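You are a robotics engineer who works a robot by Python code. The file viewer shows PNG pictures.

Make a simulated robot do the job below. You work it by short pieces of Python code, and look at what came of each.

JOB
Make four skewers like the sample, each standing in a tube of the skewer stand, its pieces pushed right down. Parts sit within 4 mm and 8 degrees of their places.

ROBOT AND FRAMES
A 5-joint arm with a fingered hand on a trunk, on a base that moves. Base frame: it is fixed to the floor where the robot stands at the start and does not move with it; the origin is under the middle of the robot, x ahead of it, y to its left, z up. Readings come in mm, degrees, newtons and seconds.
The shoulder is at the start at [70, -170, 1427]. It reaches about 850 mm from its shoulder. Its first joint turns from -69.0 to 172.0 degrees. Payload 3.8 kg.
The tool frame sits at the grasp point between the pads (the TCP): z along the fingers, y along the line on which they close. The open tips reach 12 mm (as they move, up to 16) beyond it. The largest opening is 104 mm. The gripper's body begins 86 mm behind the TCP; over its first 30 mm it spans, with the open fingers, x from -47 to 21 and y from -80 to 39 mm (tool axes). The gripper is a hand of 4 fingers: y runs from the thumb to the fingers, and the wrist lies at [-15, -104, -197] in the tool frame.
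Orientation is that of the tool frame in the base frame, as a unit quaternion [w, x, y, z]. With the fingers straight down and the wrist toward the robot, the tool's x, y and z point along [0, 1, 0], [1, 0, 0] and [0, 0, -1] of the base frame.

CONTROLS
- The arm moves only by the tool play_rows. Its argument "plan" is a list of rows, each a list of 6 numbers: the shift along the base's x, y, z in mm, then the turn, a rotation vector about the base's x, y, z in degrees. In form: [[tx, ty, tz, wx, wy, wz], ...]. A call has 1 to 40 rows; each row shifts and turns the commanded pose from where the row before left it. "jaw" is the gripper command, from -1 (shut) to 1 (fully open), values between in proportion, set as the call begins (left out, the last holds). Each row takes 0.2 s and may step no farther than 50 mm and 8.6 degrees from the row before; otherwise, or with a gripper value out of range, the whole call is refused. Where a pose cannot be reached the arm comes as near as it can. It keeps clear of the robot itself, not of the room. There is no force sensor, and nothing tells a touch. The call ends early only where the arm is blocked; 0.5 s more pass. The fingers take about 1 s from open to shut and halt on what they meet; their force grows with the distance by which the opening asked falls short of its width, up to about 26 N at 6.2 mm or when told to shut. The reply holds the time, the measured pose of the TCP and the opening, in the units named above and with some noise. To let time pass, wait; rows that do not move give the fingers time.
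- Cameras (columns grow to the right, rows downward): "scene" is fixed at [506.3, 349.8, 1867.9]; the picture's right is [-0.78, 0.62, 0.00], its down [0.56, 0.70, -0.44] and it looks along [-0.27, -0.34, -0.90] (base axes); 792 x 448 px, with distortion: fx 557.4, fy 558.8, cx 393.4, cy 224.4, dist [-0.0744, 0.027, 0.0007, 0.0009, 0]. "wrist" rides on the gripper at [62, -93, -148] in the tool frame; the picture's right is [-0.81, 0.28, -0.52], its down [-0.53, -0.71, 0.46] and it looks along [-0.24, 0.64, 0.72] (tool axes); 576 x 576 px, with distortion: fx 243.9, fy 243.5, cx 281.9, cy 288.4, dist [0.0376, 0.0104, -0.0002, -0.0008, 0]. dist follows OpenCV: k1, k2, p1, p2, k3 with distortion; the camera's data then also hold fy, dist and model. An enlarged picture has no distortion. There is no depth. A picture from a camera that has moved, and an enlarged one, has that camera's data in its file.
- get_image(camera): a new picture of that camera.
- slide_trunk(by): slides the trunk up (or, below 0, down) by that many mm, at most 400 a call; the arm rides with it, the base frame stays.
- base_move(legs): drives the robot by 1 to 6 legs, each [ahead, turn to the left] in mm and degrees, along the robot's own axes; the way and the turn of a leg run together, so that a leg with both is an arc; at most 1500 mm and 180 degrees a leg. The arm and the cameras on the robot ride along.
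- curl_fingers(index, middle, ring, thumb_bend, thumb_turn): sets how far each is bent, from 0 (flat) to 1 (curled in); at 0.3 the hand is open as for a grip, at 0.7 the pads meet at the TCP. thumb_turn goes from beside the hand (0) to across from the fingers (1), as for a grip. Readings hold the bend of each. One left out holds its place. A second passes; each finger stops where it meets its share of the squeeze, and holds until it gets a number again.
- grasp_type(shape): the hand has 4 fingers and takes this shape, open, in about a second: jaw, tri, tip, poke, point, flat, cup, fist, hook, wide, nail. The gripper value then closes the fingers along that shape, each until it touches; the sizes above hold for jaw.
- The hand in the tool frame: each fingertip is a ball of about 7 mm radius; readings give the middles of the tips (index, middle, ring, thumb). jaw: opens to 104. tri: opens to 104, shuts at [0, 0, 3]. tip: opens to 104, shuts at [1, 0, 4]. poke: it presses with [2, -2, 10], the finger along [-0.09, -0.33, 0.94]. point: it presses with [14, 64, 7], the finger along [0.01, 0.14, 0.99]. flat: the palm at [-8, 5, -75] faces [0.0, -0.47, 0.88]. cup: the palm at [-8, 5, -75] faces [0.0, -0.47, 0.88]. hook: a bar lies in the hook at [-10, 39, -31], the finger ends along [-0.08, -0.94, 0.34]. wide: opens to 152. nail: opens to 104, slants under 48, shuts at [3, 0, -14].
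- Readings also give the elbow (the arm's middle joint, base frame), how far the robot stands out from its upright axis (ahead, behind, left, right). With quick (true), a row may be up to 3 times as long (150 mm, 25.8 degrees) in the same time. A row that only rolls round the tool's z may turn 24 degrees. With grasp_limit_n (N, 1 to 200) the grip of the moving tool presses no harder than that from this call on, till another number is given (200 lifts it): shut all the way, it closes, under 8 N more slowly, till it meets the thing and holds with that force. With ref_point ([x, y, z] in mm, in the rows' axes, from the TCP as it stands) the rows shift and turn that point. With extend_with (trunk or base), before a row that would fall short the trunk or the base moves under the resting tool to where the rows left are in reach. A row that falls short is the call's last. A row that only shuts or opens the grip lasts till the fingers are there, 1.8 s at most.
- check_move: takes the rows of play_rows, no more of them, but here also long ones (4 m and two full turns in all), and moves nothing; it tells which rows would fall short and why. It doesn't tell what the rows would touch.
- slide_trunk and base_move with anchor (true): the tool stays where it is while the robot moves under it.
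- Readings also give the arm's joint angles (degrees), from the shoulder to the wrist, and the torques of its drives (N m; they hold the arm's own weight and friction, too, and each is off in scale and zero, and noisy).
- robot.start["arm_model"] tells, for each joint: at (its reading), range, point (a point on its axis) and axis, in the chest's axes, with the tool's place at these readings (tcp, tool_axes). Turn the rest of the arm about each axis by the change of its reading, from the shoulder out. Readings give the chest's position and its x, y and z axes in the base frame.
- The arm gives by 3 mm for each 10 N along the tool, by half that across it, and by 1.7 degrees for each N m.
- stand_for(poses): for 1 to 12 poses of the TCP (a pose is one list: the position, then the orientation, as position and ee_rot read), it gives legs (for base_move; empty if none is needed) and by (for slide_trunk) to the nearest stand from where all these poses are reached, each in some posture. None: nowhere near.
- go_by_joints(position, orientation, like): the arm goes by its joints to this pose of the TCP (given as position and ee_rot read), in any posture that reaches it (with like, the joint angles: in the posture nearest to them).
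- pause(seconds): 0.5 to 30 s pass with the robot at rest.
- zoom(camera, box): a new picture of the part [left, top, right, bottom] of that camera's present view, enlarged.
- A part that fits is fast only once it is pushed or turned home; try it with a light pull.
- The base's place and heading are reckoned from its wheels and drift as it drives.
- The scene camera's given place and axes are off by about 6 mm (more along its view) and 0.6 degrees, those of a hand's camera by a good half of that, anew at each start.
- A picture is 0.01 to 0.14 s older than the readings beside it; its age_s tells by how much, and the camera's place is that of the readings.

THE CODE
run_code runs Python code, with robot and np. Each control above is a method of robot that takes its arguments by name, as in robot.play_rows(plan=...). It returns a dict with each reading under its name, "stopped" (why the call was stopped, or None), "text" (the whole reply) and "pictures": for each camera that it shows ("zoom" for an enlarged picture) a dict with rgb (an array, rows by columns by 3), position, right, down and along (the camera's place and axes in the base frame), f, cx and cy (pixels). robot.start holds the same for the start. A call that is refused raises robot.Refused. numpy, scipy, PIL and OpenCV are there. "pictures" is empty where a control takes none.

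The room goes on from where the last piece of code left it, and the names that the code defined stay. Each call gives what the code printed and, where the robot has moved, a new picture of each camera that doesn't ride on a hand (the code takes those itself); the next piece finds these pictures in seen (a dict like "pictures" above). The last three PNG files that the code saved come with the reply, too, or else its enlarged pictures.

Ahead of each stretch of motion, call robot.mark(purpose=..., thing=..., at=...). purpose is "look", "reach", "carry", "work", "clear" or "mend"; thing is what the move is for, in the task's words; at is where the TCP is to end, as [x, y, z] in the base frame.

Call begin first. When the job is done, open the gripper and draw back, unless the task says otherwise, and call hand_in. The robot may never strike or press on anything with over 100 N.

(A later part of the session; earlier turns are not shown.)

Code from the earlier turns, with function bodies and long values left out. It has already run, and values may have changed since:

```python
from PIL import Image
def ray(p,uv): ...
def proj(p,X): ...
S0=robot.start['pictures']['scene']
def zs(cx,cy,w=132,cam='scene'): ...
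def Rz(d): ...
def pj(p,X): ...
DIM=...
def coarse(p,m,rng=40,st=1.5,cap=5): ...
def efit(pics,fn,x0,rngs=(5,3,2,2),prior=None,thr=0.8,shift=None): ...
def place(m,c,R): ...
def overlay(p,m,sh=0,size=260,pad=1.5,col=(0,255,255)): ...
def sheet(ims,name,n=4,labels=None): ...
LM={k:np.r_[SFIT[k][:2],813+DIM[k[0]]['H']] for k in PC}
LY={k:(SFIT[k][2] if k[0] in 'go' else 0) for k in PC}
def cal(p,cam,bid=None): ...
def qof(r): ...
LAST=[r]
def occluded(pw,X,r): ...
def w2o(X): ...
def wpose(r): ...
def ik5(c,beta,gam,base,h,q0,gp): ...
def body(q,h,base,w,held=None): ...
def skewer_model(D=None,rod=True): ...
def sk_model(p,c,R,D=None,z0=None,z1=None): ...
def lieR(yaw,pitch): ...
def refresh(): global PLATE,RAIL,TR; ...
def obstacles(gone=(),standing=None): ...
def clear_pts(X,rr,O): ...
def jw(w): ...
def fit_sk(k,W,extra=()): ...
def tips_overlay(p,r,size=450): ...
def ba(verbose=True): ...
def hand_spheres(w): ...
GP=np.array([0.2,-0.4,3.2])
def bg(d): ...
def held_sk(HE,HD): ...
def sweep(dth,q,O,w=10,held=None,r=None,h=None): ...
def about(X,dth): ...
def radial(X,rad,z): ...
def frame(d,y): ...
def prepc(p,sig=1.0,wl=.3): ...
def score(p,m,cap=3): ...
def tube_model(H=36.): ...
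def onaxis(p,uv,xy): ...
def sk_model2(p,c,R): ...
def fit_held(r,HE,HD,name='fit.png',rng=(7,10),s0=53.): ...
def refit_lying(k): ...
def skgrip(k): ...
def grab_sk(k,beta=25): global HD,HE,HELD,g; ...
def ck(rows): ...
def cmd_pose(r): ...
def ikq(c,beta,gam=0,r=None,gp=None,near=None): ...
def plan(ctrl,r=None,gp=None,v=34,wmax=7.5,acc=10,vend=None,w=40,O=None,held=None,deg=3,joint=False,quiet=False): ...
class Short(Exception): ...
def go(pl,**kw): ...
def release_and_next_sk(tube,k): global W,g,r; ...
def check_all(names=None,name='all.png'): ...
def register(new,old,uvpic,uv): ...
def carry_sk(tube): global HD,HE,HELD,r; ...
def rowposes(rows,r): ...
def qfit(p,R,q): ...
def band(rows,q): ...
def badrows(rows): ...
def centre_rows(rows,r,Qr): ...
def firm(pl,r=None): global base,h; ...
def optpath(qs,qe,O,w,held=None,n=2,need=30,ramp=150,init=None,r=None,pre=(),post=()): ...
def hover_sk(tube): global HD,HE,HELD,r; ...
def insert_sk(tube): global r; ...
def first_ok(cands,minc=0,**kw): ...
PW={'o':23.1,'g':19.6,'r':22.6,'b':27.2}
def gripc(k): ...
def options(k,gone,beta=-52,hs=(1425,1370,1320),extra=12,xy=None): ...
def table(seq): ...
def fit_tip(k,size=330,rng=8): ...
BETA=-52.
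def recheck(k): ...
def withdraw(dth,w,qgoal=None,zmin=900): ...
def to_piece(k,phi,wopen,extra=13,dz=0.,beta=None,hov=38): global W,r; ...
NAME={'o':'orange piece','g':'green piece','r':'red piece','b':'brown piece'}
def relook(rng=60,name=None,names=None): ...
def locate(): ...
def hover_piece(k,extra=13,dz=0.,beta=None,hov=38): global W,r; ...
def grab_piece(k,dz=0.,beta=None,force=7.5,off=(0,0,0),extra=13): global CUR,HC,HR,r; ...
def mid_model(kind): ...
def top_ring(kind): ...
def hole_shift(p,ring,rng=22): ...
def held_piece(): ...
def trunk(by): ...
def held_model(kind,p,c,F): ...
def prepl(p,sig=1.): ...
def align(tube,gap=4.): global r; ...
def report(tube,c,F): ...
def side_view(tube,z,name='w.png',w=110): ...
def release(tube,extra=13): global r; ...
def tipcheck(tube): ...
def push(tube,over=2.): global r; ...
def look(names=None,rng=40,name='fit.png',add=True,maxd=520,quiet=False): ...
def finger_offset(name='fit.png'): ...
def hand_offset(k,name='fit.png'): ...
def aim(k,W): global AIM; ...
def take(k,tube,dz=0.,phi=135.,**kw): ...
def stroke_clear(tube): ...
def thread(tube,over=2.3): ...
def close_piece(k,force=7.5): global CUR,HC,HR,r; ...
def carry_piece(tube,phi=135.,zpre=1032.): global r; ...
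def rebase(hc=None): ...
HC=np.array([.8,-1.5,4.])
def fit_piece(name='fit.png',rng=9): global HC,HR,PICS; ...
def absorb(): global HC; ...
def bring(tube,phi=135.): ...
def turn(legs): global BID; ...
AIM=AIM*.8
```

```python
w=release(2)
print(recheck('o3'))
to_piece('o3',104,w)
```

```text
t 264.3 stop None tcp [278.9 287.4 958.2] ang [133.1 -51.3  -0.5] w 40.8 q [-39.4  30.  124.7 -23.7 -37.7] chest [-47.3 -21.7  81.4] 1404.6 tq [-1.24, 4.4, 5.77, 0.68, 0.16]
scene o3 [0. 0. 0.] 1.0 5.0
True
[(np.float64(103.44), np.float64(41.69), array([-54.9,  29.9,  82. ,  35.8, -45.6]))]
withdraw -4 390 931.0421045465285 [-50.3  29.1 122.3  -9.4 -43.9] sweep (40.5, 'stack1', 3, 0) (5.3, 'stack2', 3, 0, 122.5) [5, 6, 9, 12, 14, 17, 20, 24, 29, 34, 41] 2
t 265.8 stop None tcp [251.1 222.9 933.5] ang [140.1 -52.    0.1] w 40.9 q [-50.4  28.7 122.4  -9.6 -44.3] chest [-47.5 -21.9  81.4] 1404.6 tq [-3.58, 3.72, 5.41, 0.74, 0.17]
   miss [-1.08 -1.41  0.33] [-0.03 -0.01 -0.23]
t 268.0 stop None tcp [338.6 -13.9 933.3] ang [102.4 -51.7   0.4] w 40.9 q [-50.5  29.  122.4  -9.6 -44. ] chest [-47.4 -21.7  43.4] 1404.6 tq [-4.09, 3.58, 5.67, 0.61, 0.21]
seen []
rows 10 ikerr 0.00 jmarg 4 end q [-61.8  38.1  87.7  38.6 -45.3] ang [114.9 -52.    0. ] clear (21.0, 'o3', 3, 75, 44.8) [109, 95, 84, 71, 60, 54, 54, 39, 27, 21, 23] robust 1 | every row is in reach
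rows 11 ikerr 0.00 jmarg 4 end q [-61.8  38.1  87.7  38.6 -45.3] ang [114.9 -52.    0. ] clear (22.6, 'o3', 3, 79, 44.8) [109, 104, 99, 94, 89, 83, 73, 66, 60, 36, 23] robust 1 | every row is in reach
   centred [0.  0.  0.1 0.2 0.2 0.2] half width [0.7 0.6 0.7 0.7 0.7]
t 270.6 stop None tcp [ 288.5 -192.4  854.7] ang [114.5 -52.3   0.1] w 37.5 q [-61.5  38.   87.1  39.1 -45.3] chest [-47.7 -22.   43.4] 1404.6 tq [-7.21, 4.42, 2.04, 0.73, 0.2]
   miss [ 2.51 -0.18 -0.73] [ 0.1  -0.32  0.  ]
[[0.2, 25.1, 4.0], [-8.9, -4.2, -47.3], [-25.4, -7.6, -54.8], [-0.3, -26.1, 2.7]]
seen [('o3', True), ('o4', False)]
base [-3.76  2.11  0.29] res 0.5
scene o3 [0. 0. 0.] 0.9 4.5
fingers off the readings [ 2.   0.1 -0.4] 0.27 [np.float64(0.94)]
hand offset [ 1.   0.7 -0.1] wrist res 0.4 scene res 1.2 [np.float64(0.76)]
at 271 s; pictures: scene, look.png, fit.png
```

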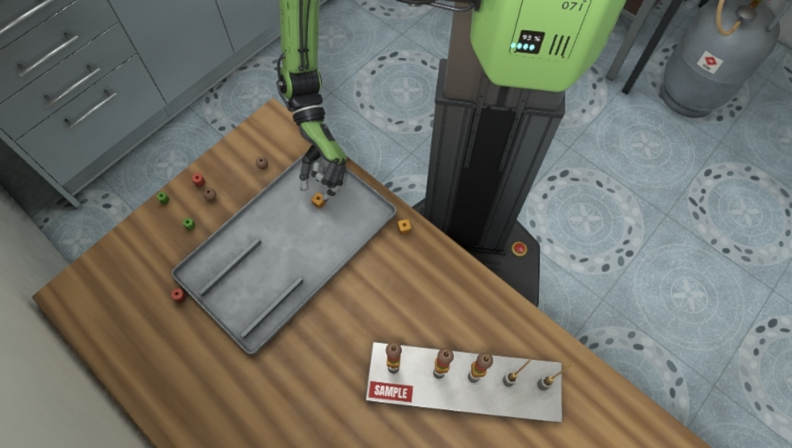

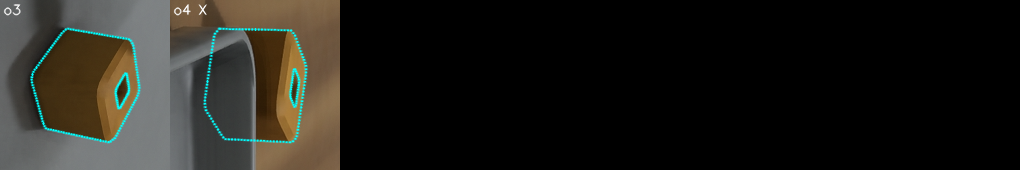

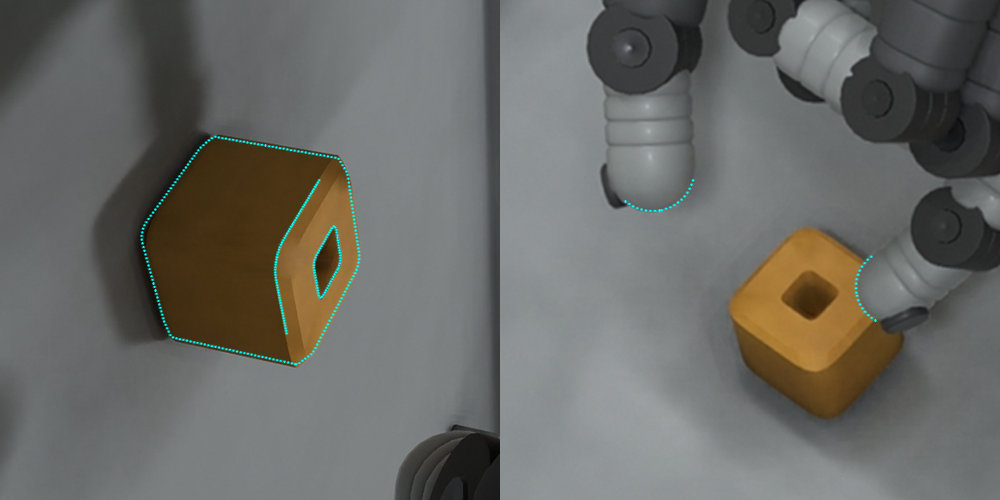

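```python
AIM=AIM*.8
d,b=take('o3',3,dz=.3)
```

```text
rows 5 ikerr 0.00 jmarg 5 end q [-55.5  30.2  80.9  37.5 -45.7] ang [105.9 -52.   -0. ] clear (34.6, 'rim', 12, 80, 7.2) [66, 63, 60, 57, 54, 51, 48, 45, 41, 38, 35] robust 2 | every row is in reach
t 272.8 stop None tcp [ 284.7 -192.9  817.9] ang [105.5 -52.1   0. ] w 37.5 q [-55.5  29.9  80.7  37.7 -45.9] chest [-47.4 -22.   43.4] 1404.6 tq [-7.58, 3.62, 2.16, 0.75, 0.16]
   miss [-1.98 -1.47  0.07] [ 0.01 -0.09 -0.15]
off [-1.7 -1.5  0.2]
t 274.1 stop None tcp [ 284.8 -193.   817.8] ang [105.4 -52.1  -0.2] w 20.7 q [-55.5  29.9  80.7  37.7 -45.9] chest [-47.4 -21.9  43.4] 1404.6 tq [-7.21, 3.99, 2.23, 0.66, 0.16]
[[-0.6, 16.9, 4.1], [-8.6, -4.3, -47.4], [-24.4, -7.3, -56.4], [0.0, -18.6, 3.6]]
gripped: gap 21.2 tilts [0.1 0.3] in hand [1.  0.3 3.7] [np.float64(0.86)]
tip 3 [228.8 340.8 999.3] lean [-0.2  0.5] 18.4
piece yaw in the hand -2
heading 87.46 [-35.3  22.4 123.9 -27.6 -43.9]
t 275.4 stop None tcp [ 286.2 -191.9  882.3] ang [105.4 -52.1  -0.2] w 21.3 q [-55.4  29.9  80.6  37.8 -45.9] chest [-47.5 -21.7  43.4] 1471.3 tq [-7.19, 3.6, 2.63, 0.65, 0.15]
rows 13 ikerr 0.00 jmarg 11 end q [-35.8  24.5 126.8 -29.7 -42.1] ang [ 93.2 -52.1  -0.2] clear (83.6, 'rim', 30, 28, 63.7) [91, 100, 90, 84, 85, 95, 112, 134, 126, 118, 114] robust 2 | every row is in reach
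sweep (21.9, 'rod3', 30, 44)
t 278.3 stop None tcp [ 399.9   38.7 1037.1] ang [ 93.4 -51.8   0.1] w 21.0 q [-36.2  25.1 127.4 -30.1 -41.7] chest [-47.6 -21.4  43.4] 1471.4 tq [-0.74, 4.02, 5.71, 0.72, 0.19]
   miss [-2.31 -0.79  1.98] [-0.17  0.2   0.27]
t 280.8 stop None tcp [ 234.4  335.3 1036.5] ang [136.9 -52.   -0.4] w 21.0 q [-36.   25.  127.2 -29.9 -41.6] chest [-47.2 -21.6  87.5] 1471.4 tq [-1.18, 4.09, 5.9, 0.8, 0.19]
[[0.8, 15.7, 4.2], [-7.9, -2.8, -58.6], [-25.1, -4.5, -65.3], [1.2, -18.2, 2.7]]
rebase [-1.3 -1.1] 0.66
piece [ 229.1  339.2 1033.6] tilt [0.7 0. ] yaw 47 in hand [1.1 0.6 3.4] [-52.5   0.5] 0.38 [87. 90.] hole 0.66 side view differs by 1.6 mm
absorbed [-1.4  0.5  0.6] in hand [ 0.7 -0.7  3.9]
   middle off the tip [ 0.4 -1.6] bottom [ 0.2 -1.6 23.1]
rows 4 ikerr 0.00 jmarg 17 end q [-34.8  21.8 123.1 -27.2 -45. ] ang [137.3 -52.5   0.5] clear (18.6, 'rod3', 3, 80, 207.0) [35, 33, 32, 30, 28, 26, 25, 23, 21, 20, 19] robust 2 | every row is in reach
t 282.5 stop None tcp [ 232.8  336.5 1016.9] ang [137.  -52.5   0.5] w 21.0 q [-34.9  21.7 123.4 -27.4 -45.2] chest [-47.3 -21.3  87.4] 1471.4 tq [-0.28, 2.78, 5.82, 0.64, 0.11]
   miss [-1.19 -0.47 -0.82] [0.03 0.   0.04]
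[[0.8, 15.7, 4.2], [-7.9, -2.8, -58.6], [-25.1, -4.5, -65.3], [1.2, -18.2, 2.7]]
piece [ 229.4  341.  1015.1] tilt [-0.3  0.6] yaw 45 in hand [-1.3 -1.6  4.5] [-52.7  -0.5] 0.35 [85. 85.] hole 0.67 side view differs by 1.7 mm
   middle off the tip [0.6 0.2] bottom [0.7 0.  4.6]
at 283 s; pictures: scene, fit0.png, fit1.png, fit.png
```

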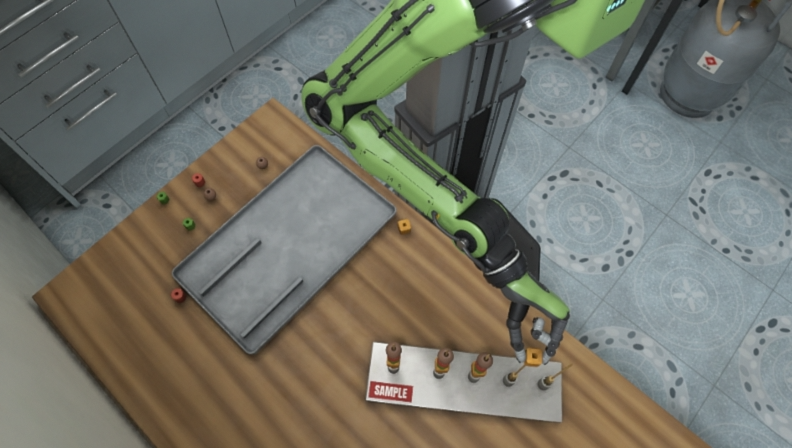

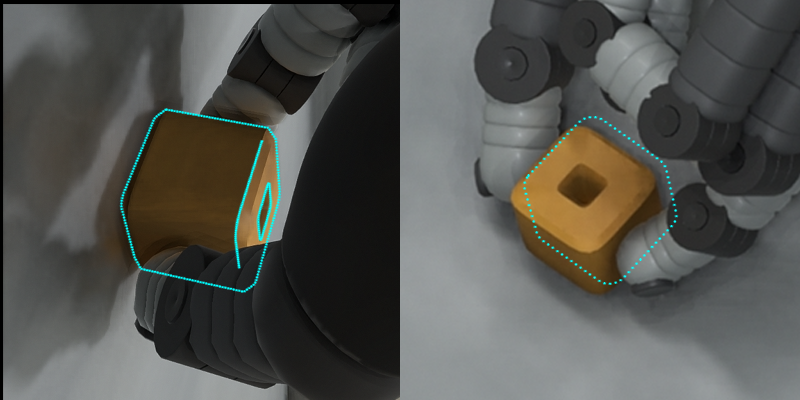

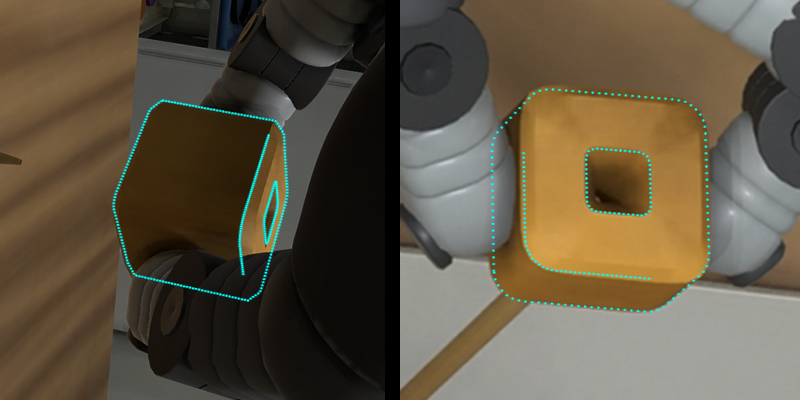

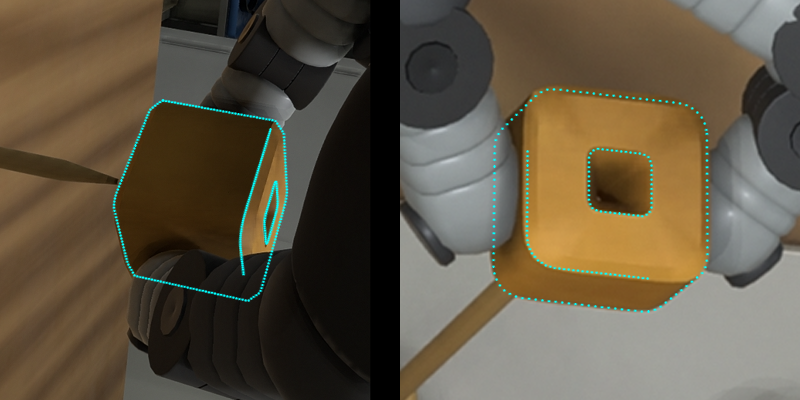

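```python
c=thread(3)
```

```text
off 0.6 room (12.3, 'stack2', 4, 0)
t 284.6 stop None tcp [233.3 337.3 889.9] ang [136.9 -52.6   0.5] w 21.3 q [-34.9  21.7 123.7 -27.6 -45.2] chest [-48.  -22.   87.4] 1340.6 tq [-1.24, 2.65, 4.61, 0.35, 0.16]
[[0.8, 15.7, 4.2], [-7.9, -2.8, -58.6], [-25.1, -4.5, -65.3], [-0.4, -17.8, 1.4]]
piece [228.2 341.2 885.4] tilt [-0.5 -0.5] yaw 46 in hand [ 1.9 -0.8  4.9] [-51.9   0.4] 0.43 [86. 93.] hole 0.60 side view differs by 1.5 mm
at 285 s; pictures: scene, fit.png, w.png
```

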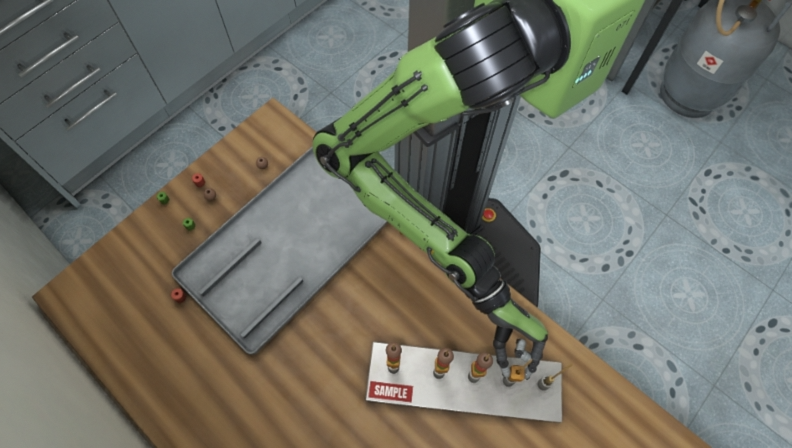

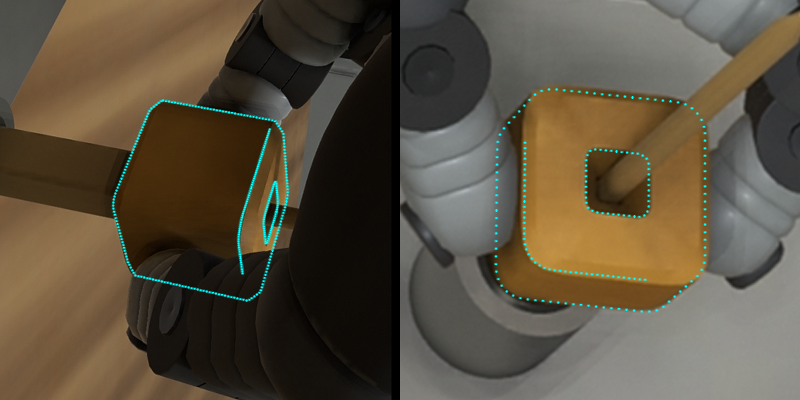

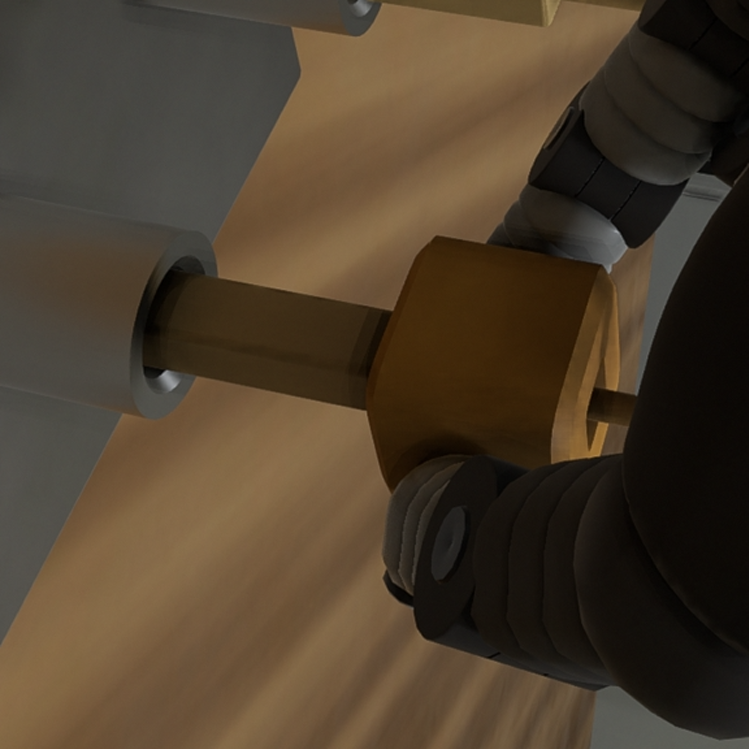

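```python
print(recheck('g1'),recheck('g2'),recheck('b1'),recheck('r1'),recheck('r2'),recheck('b3'))
for o in options('g1',[],hs=(1340,)): print(o)
for o in options('g2',[],hs=(1340,)): print(o)
```

```text
scene g1 [ 0.2 -0.1  0. ] 1.0 4.7
scene g2 [0.1 0.  0. ] 1.0 4.7
scene b1 [ 0.  -0.1  0. ] 0.91 2.7
scene r1 [ 0.1  0.1 -0. ] 1.0 4.5
scene r2 [0.  0.1 0. ] 1.0 4.2
scene b3 [ 0.1  0.  -0. ] 1.0 3.5
True True True True True True
(12.2, 'r1', 5, 1340, 60, 25, array([-21.3,  49.9,  64.4,  12.3,  -9.9]))
(5.9, 'b1', 5, 1340, 80, 31, array([-31. ,  52.2,  69.2,  23.3, -13.8]))
at 285 s; pictures: 1995_zoom.png, 1996_zoom.png, 1997_zoom.png
```

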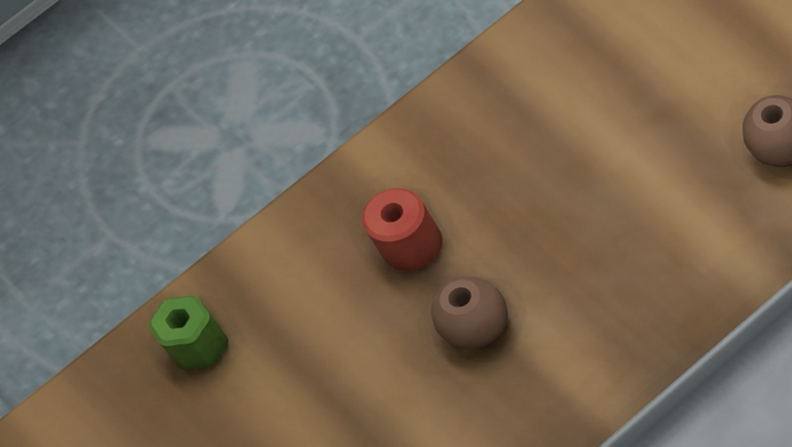

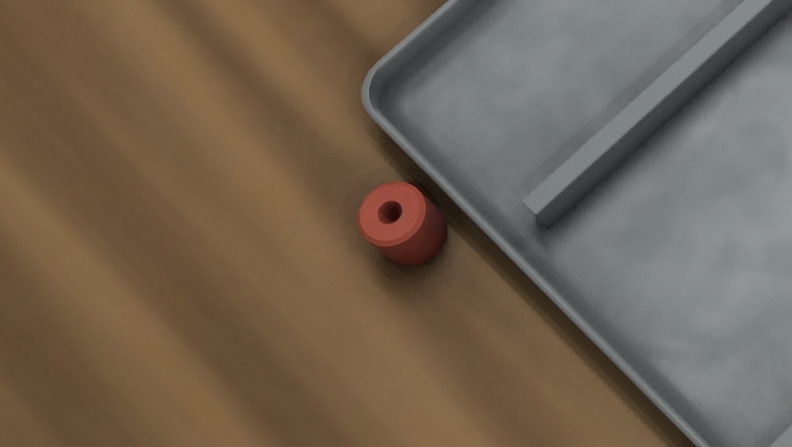

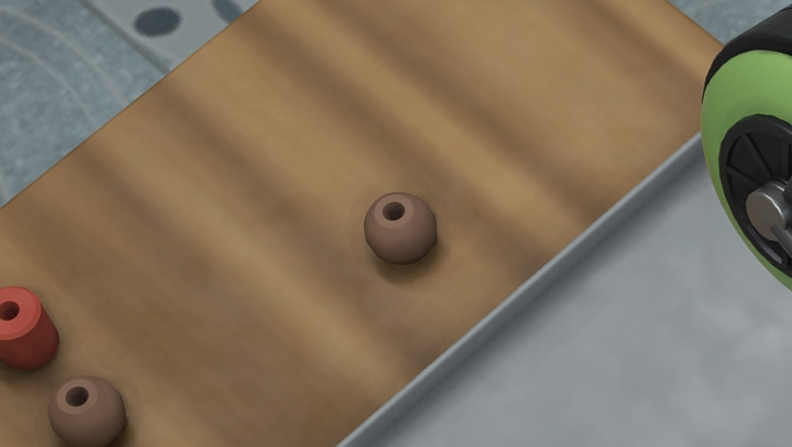

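```python
w=release(3)
to_piece('g1',60,w)
```

```text
t 286.1 stop None tcp [233.6 337.2 887.6] ang [137.1 -52.5   0.6] w 36.6 q [-34.9  21.6 123.5 -27.4 -45.2] chest [-47.6 -21.7  87.4] 1340.6 tq [-0.57, 3.0, 5.95, 0.72, 0.17]
[(np.float64(59.68), np.float64(25.08), array([-21.3,  49.8,  64.3,  12.4, -10. ]))]
withdraw -4 400 900 [-49.5  33.7 128.6 -15.8 -40.3] sweep (28.8, 'stack2', 3, -1) (2.9, 'stack3', 3, 0, 76.9) [3, 4, 7, 9, 10, 11, 14, 17, 19, 23, 29] 1
   centred [ 0.   0.  -0.1 -0.2] half width [0.8 0.6 0.7]
t 287.9 stop None tcp [218.1 271.2 901.5] ang [147.7 -51.9  -0.3] w 36.7 q [-49.8  33.5 128.8 -15.7 -40.5] chest [-47.6 -21.8  87.4] 1340.6 tq [-2.8, 4.12, 5.58, 0.59, 0.22]
   miss [-1.16 -1.79 -0.63] [-0.02  0.21 -0.06]
t 290.9 stop None tcp [ 336.7 -111.7  902.5] ang [ 87.1 -51.8  -0.1] w 36.7 q [-49.8  33.8 128.8 -15.7 -40.2] chest [-47.8 -22.   26.6] 1340.6 tq [-3.41, 4.06, 5.76, 0.59, 0.2]
seen [('r2', False), ('o4', True)]
base [-1.03  1.59  0.51] res 1.4
rows 15 ikerr 0.00 jmarg 15 end q [-29.9  58.9  63.6  27.4  -6.4] ang [ 74.3 -52.    0. ] clear (-7.5, 'rim', 0, 53, 6.1) [87, 78, 63, 38, 9, 3, 13, 0, 5, 14, 24] robust 2 | every row is in reach
rows 16 ikerr 0.00 jmarg 15 end q [-29.9  58.9  63.6  27.4  -6.4] ang [ 74.3 -52.    0. ] clear (22.7, 'g1', 3, 79, 41.8) [87, 85, 75, 61, 54, 56, 54, 51, 39, 35, 24] robust 2 | every row is in reach
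t 293.7 stop None tcp [ 549.8 -337.   868.7] ang [ 77.5 -55.2  -4.6] w 32.5 q [-30.1  58.1  73.5  25.2 -10.9] chest [-47.5 -22.7  26.6] 1339.9 tq [2.27, 11.04, 2.27, 0.36, 0.13]
   miss [ 5.18 74.53 16.23] [ 1.86 -3.79  7.42]
time: 293.7
position: [549.8, -337.0, 868.7]
ee_rot: [0.464, 0.078, 0.882, -0.015]
gripper_width: 32.5
shape: tip
bend: [0.57, 0.93, 0.95, 0.58, 1.0]
fingertips: [[-0.3, 22.5, 3.6], [-9.4, -4.2, -46.9], [-24.6, -7.0, -54.8], [-0.3, -25.0, 2.3]]
joint angles: [-30.1, 58.1, 0.0, 73.5, 0.0, 25.2, -10.9]
joint torques: [2.27, 11.04, 0.07, 2.27, 0.02, 0.36, 0.13]
elbow: [160.8, -427.7, 1171.7]
out of reach, approached as far as the arm can: row 13 (row 13: the arm can't take that pose from this posture; short by 31.0 mm and 3.0 degrees)
joints allow a turn about the tool's z of: [0.0, 0.0]
trunk travel left (down, up): [-793.0, 147.0]
robot x, y, heading: [-48.3, -20.9, 26.6]
stands out: [420.0, 272.0, 309.0, 606.0]
chest position: [-47.5, -22.7, 1339.9]
chest axes: [[0.8944, 0.4472, 0.0], [-0.4472, 0.8944, 0.0007], [0.0004, -0.0006, 1.0]]
Traceback (most recent call last):
  File "code110", line 2, in <module>
    to_piece('g1',60,w)
    ~~~~~~~~^^^^^^^^^^^
  File "code68", line 28, in to_piece
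    hover_piece(k,extra,dz,beta,hov)
    ~~~~~~~~~~~^^^^^^^^^^^^^^^^^^^^^
  File "code68", line 52, in hover_piece
    r=go(pl,jaw=jw(w));print(r['fingertips']);W,o=relook(30,'look.png');aim(k,W)
  File "code49", line 54, in go
    if np.linalg.norm(p-pl['p'])>6 or r['stopped']: print(r['text']);raise Short()
                                                                     ^^^^^^^^^^^^^
Short
at 294 s; pictures: scene, 2036_zoom.png, 2037_zoom.png
```

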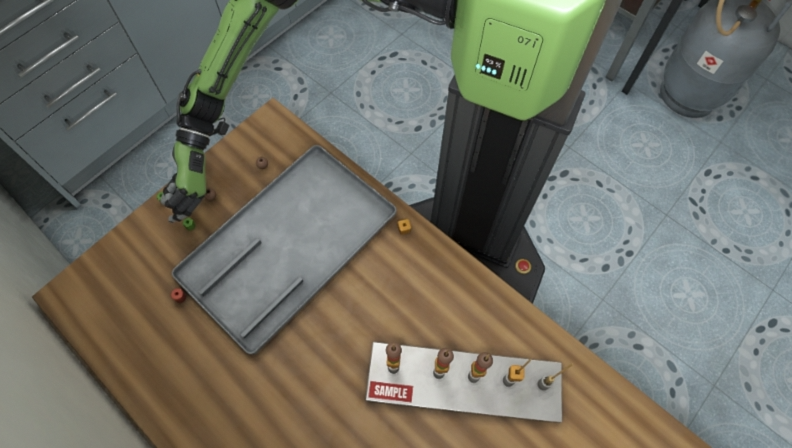

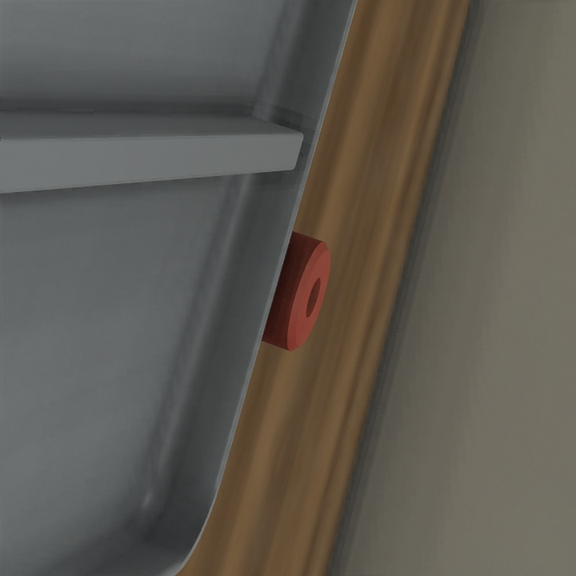

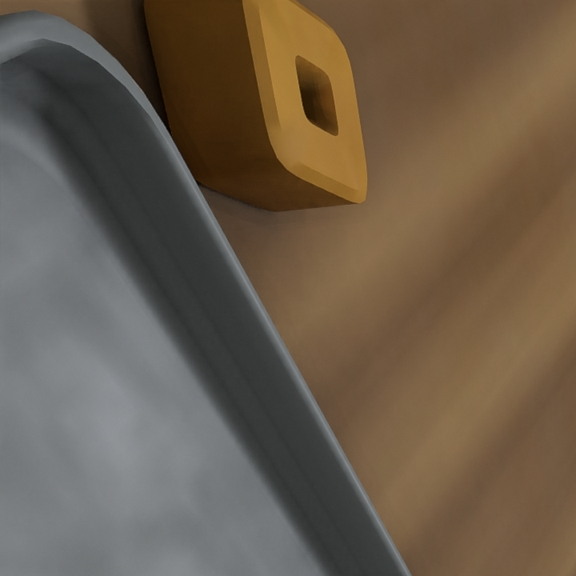

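```python
r=LAST[0]
print(sweep(0,qof(r),obstacles(),w=33))
W,o=relook(30,'look.png')
p=zs(*proj(S0,np.array([520,-350,830.])),160)
Image.fromarray(p['rgb']).save('z.png')
```

```text
(39.7, 'g2', 0, 0)
seen [('g1', True), ('g2', True), ('r1', False), ('b1', True), ('r2', False)]
base [-0.93  1.5   0.22] res 0.6
at 294 s; pictures: look.png, z.png
```

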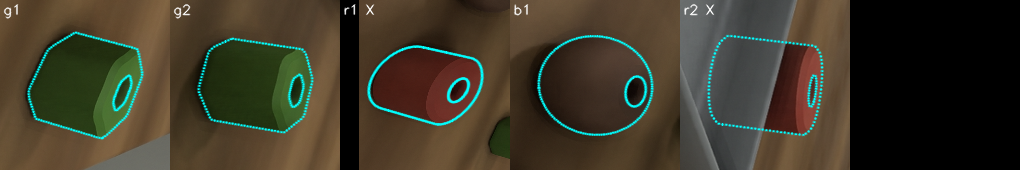

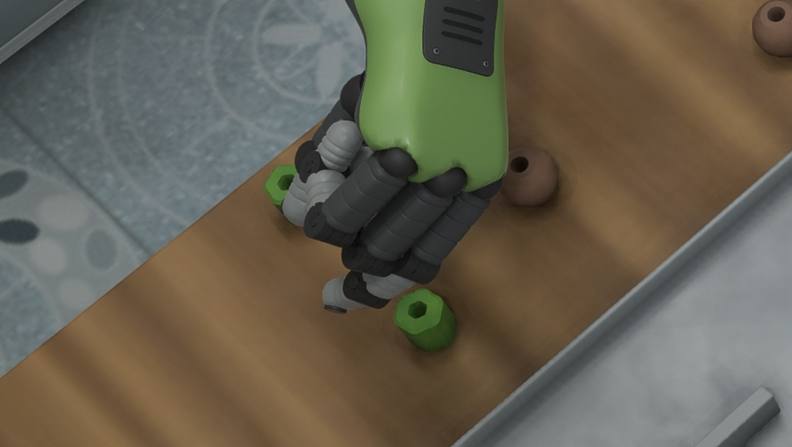

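```python
robot.mark(purpose='reach',thing=NAME['g'],at=[float(v) for v in w2o(gripc('g1'))])
hover_piece('g1',13,0)
```

```text
rows 5 ikerr 0.00 jmarg 36 end q [-29.9  58.9  64.4  26.4  -6.3] ang [ 73.9 -52.    0. ] clear (22.4, 'g1', 3, 71, 41.8) [39, 37, 36, 33, 30, 27, 26, 24, 23, 22, 24] robust 1 | every row is in reach
rows 7 ikerr 0.00 jmarg 36 end q [-29.9  58.9  64.4  26.4  -6.3] ang [ 73.9 -52.    0. ] clear (23.6, 'g1', 3, 80, 41.8) [39, 45, 50, 52, 55, 56, 55, 52, 45, 35, 24] robust 1 | every row is in reach
   centred [ 0.  -0.7 -1.1 -0.6] half width [1.3 1.2 1.6]
t 295.6 stop None tcp [ 541.9 -406.3  850.1] ang [ 74.8 -51.2   1.3] w 32.5 q [-31.   59.3  65.7  25.2  -6.1] chest [-48.5 -22.9  26.6] 1340.4 tq [1.07, 12.66, 1.51, 0.27, 0.2]
   miss [-4.61  2.1  -2.37] [-0.54  0.97  0.1 ]
[[-0.3, 22.5, 3.6], [-9.4, -4.2, -46.9], [-24.6, -7.0, -54.8], [-0.3, -25.0, 2.3]]
seen [('g1', True), ('g2', True), ('r1', True), ('b1', True), ('r2', True)]
base [-1.39  2.27  0.22] res 0.8
scene g1 [0.3 0.1 0. ] 0.56 2.4
fingers off the readings [ 0.3 -5.4 -0.8] 0.6 [np.float64(0.73)]
hand offset [-0.8 -1.1  1.6] wrist res 0.8 scene res 2.7 [np.float64(1.0)]
at 296 s; pictures: scene, look.png, fit.png
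```

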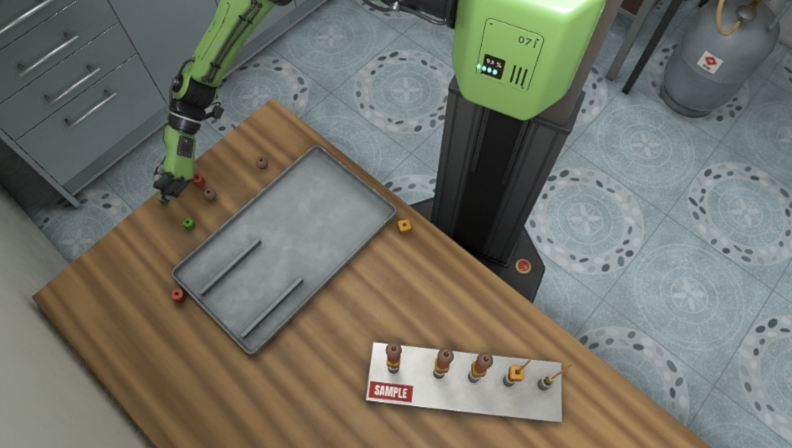

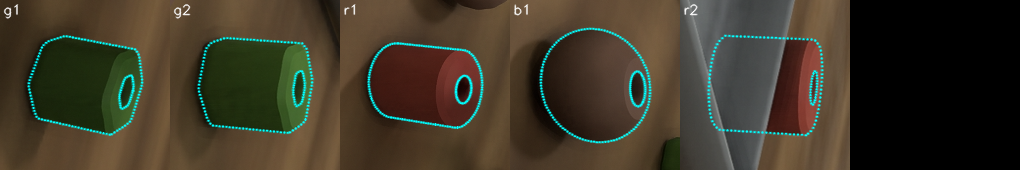

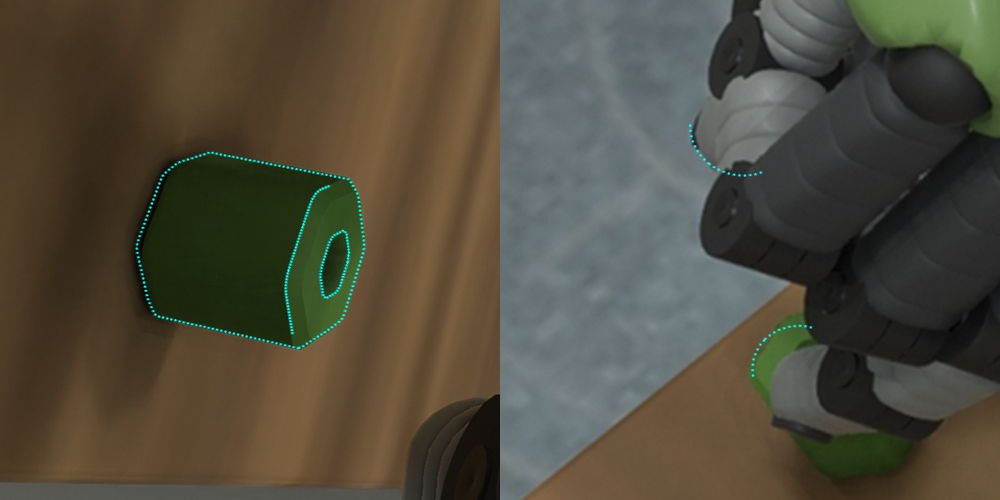

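```python
def hand_offset_w(keys,name='fit.png'):
    "true hand minus its reading, from several pieces in the hand camera"
    W=cal(robot.get_image(camera='wrist')['pictures']['wrist'],'wrist');A=[];B=[];ims=[];res=[]
    for k in keys:
        p=prepl(cal(zs(*proj(W,LM[k]-[0,0,10]),96,'wrist'),'wrist'),1.2)
        kind=k[0];c=np.r_[LM[k][:2],LM[k][2]-DIM[kind]['H']/2];F=Rz(LY[k]);m=place(held_model(kind,p,c,F),c,F);s,_=coarse(p,m,rng=36,cap=2.5)
        x,e,ok=efit([p],lambda x,j:m,s,rngs=(4,3,2),shift=lambda x,j:x,thr=.5);o,v=ray(p,pj(p,c)[0]+x)
        Mw=np.eye(3)-np.outer(v,v);sg=.4 if k==keys[0] else 1.;print(k,'dist %.0f'%np.linalg.norm(c-o),Mw@(c-o),ok)
        if ok[0]>.6:A.append(Mw/sg);B.append(Mw@(c-o)/sg);res.append((k,Mw,Mw@(c-o)))
        ims.append(overlay(p,m,x,size=300,pad=2.0))
    d=np.linalg.lstsq(np.vstack(A+[np.eye(3)/[4,4,2]]),np.r_[np.concatenate(B),0,0,0],rcond=None)[0]
    print('hand offset',d,[(k,round(float(np.linalg.norm(b-M@d)),1)) for k,M,b in res]);sheet(ims,name,len(ims));return d
AIM=hand_offset_w(['g1','g2','r1','b1'])
print(wpose(LAST[0])[0], gripc('g1'))
```

```text
g1 dist 204 [ 0.3 -0.2  0.5] [np.float64(0.99)]
g2 dist 230 [-0.   0.4  0.5] [np.float64(0.99)]
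r1 dist 138 [0.  0.2 0.1] [np.float64(0.99)]
b1 dist 161 [-0.2  0.3  0.1] [np.float64(0.69)]
hand offset [-0.8 -0.4  0.9] [('g1', 0.1), ('g2', 0.1), ('r1', 0.1), ('b1', 0.3)]
[ 542.  -401.8  850.1] [ 549.2 -405.7  812.3]
at 296 s; pictures: fit.png
```

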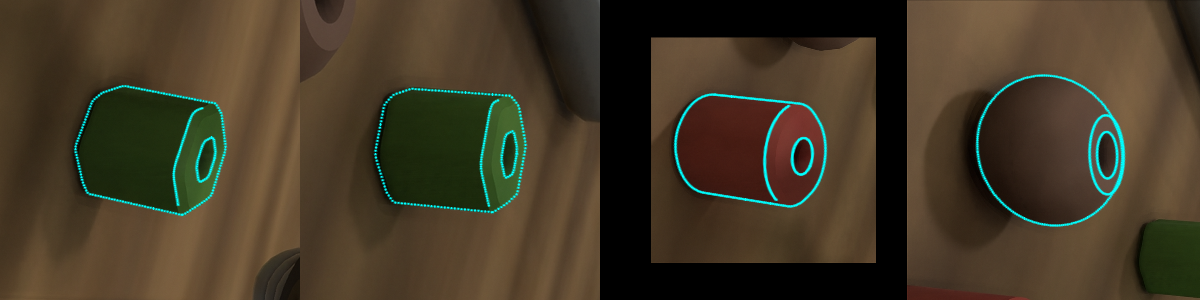

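```python
AIM=AIM*.8
d,b=take('g1',3,dz=.5)
```

```text
rows 5 ikerr 0.00 jmarg 35 end q [-23.4  51.1  61.8  18.1  -9.6] ang [ 64. -52.   0.] clear (13.7, 'r1', 5, 80, 3.6) [46, 44, 41, 37, 34, 31, 27, 24, 20, 17, 14] robust 2 | every row is in reach
t 297.7 stop None tcp [ 546.8 -408.1  819.2] ang [ 65.4 -52.2   0.4] w 32.5 q [-24.4  52.   62.3  19.1  -9.5] chest [-48.4 -23.   26.6] 1340.4 tq [2.05, 11.78, 1.66, 0.48, 0.13]
   miss [-0.98  0.43  4.94] [-0.32 -0.06  1.26]
off [-1.2 -0.4  5.5]
Traceback (most recent call last):
  File "code114", line 2, in <module>
    d,b=take('g1',3,dz=.5)
        ~~~~^^^^^^^^^^^^^^
  File "code89", line 3, in take
    grab_piece(k,off=-AIM,dz=dz,**kw);b,g=bg(HR[:,2])
    ~~~~~~~~~~^^^^^^^^^^^^^^^^^^^^^^^
  File "code69", line 7, in grab_piece
    if abs(d[2])>2.6 or np.linalg.norm(d)>4: raise Short()
                                             ^^^^^^^^^^^^^
Short
at 298 s; pictures: scene
```

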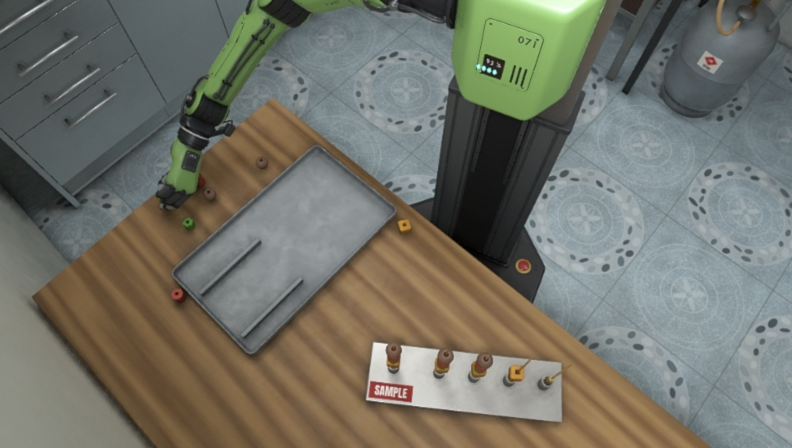

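```python
print(LAST[0]['text'])
W=cal(robot.get_image(camera='wrist')['pictures']['wrist'],'wrist')
Image.fromarray(W['rgb']).resize((864,864)).save('w.png')
p=zs(*proj(W,gripc('g1')),150,'wrist');Image.fromarray(p['rgb']).save('z.png')
print(sweep(0,qof(LAST[0]),obstacles(['g1']),w=33))
```

```text
time: 297.7
position: [546.8, -408.1, 819.2]
ee_rot: [0.429, 0.193, 0.877, -0.097]
gripper_width: 32.5
shape: tip
bend: [0.57, 0.93, 0.95, 0.58, 1.0]
fingertips: [[-0.3, 22.5, 3.6], [-9.4, -4.2, -46.9], [-24.6, -7.0, -54.8], [-0.3, -25.0, 2.3]]
joint angles: [-24.4, 52.0, 0.0, 62.3, 0.0, 19.1, -9.5]
joint torques: [2.05, 11.78, -0.03, 1.66, 0.01, 0.48, 0.13]
elbow: [157.4, -408.4, 1137.1]
joints allow a turn about the tool's z of: [0.0, 0.0]
trunk travel left (down, up): [-793.0, 147.0]
robot x, y, heading: [-48.3, -20.9, 26.6]
stands out: [390.0, 272.0, 309.0, 641.0]
chest position: [-48.4, -23.0, 1340.4]
chest axes: [[0.8944, 0.4472, 0.0], [-0.4472, 0.8944, 0.0003], [0.0001, -0.0003, 1.0]]
(17.0, 'r1', 5, 0)
at 298 s; pictures: w.png, z.png
```

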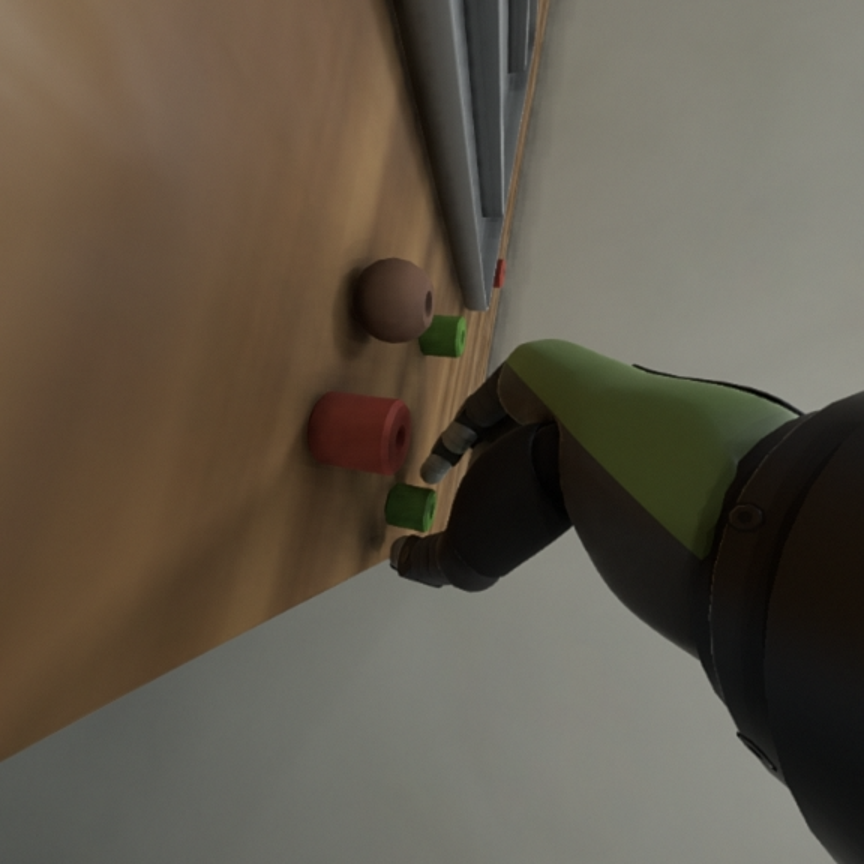

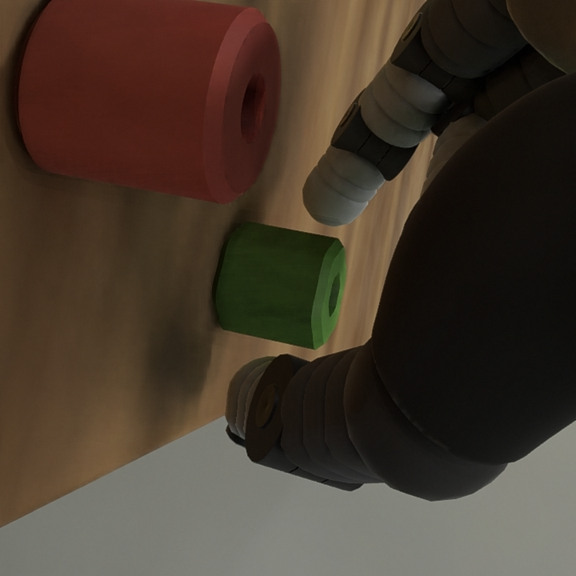

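```python
def settle(k,dz=0.,off=(0,0,0),extra=13,beta=None):
    global r
    beta=beta or BETA;g=gripc(k)+[0,0,dz]+np.array(off);w=round(PW[k[0]]+extra)
    pl=firm(plan([np.r_[g,beta]],O=obstacles([k]),w=w,v=8,acc=4,vend=4))
    r=go(pl);P_,R_=wpose(r);f=np.array(r['fingertips']);d=P_+R_@(f[0]+f[3])/2-g;print('off',d)
    if abs(d[2])>2.6 or np.linalg.norm(d)>4: raise Short()
settle('g1',dz=.5,off=-AIM)
close_piece('g1',7.5)
print(bg(HR[:,2]),HC-GP)
```

```text
rows 2 ikerr 0.00 jmarg 42 end q [-23.4  51.1  61.8  18.1  -9.7] ang [ 64. -52.   0.] clear (13.7, 'r1', 5, 80, 3.6) [18, 17, 17, 17, 16, 16, 15, 15, 15, 14, 14] robust 1 | every row is in reach
   centred [0.  0.8 0.9] half width [1.1 1.2]
t 298.7 stop None tcp [ 551.1 -409.2  814.7] ang [ 62.8 -52.3  -1.1] w 32.5 q [-22.5  50.8  60.3  19.5  -9.8] chest [-48.3 -23.1  26.6] 1340.4 tq [1.62, 12.51, 2.21, 0.38, 0.16]
   miss [ 3.33 -0.67  0.44] [ 0.5  -0.56 -0.16]
off [ 3.1 -1.5  1. ]
t 300.2 stop None tcp [ 551.1 -409.2  814.9] ang [ 62.9 -52.4  -1.1] w 15.9 q [-22.5  50.8  60.3  19.5  -9.8] chest [-48.4 -23.   26.6] 1340.4 tq [1.76, 12.09, 1.99, 0.41, 0.16]
[[0.3, 14.3, 4.4], [-9.7, -3.2, -50.8], [-25.2, -7.0, -60.8], [-0.1, -14.0, 3.1]]
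gripped: gap 14.0 tilts [-0.6  0.9] in hand [2.6 3.3 2.9] [np.float64(0.78)]
(-52.38971685019609, -1.0994031002250773) [ 2.4  3.7 -0.3]
at 300 s; pictures: scene, fit0.png
```

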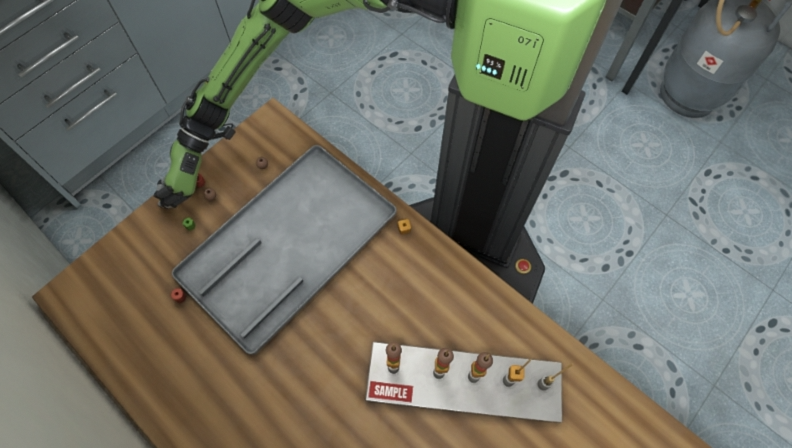

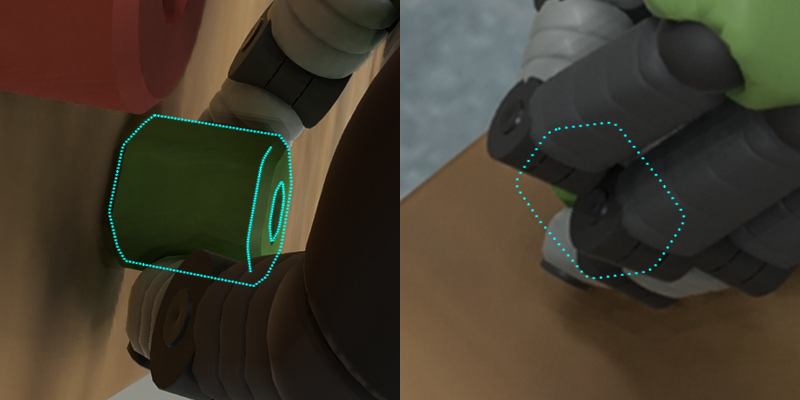

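```python
r=LAST[0];P_,R_=wpose(r);c0=P_+R_@HC;F0=R_@HR
W=cal(robot.get_image(camera='wrist')['pictures']['wrist'],'wrist');p=prepl(cal(zs(*proj(W,c0),96,'wrist'),'wrist'),1.3);ML=held_model('g',p,c0,F0)
v=(c0-p['position']);v/=np.linalg.norm(v);n=np.cross(v,[0,0,1]);n/=np.linalg.norm(n)
for yaw in (-20,-10,0,10,20):
    F1=Rz(yaw)@F0;ML=held_model('g',p,c0,F1)
    fn=lambda x,j=0:place(ML,c0+v*x[2],F1)
    s,_=coarse(p,fn(np.zeros(3)),rng=30,cap=2.);x,e,ok=efit([p],fn,np.r_[s,0],rngs=(4,3,2),shift=lambda x,j:x[:2],thr=.5)
    o,u_=ray(p,pj(p,c0)[0]+x[:2]);c=o+u_*((c0-o)@u_+x[2]);print(yaw,x,e,ok,c,R_.T@(c-P_))
Image.fromarray(p['rgb']).resize((900,900),Image.LANCZOS).save('z.png')
print(LM['g1'],R_@np.array(r['fingertips']).T+P_[:,None])
```

```text
-20 [-0.1 -6.3 -2.7] 0.5225109961838825 [np.float64(0.72)] [ 550.5 -401.4  811.6] [3.9 2.6 0.4]
-10 [-0.8 -2.3 -2.8] 0.4878880046421255 [np.float64(0.79)] [ 550.5 -401.9  811.6] [3.8 2.1 0.6]
0 [-2.7  1.1 -5.4] 0.36585052546801267 [np.float64(0.9)] [ 548.  -402.6  812. ] [ 4.6  0.4 -1.3]
10 [-2.2  1.1 -4.5] 0.44251587894527056 [np.float64(0.86)] [ 548.9 -402.5  811.9] [ 4.2  0.9 -0.5]
20 [ 0.6 -1.5  0.4] 0.4604101387175863 [np.float64(0.81)] [ 553.6 -401.7  811.1] [2.5 3.7 3.1]
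[ 549.2 -405.7  822.4] [[ 560.4  518.7  518.3  547.3]
 [-393.2 -392.9 -397.2 -418.3]
 [ 812.1  853.5  871.9  812.9]]
at 300 s; pictures: z.png
```

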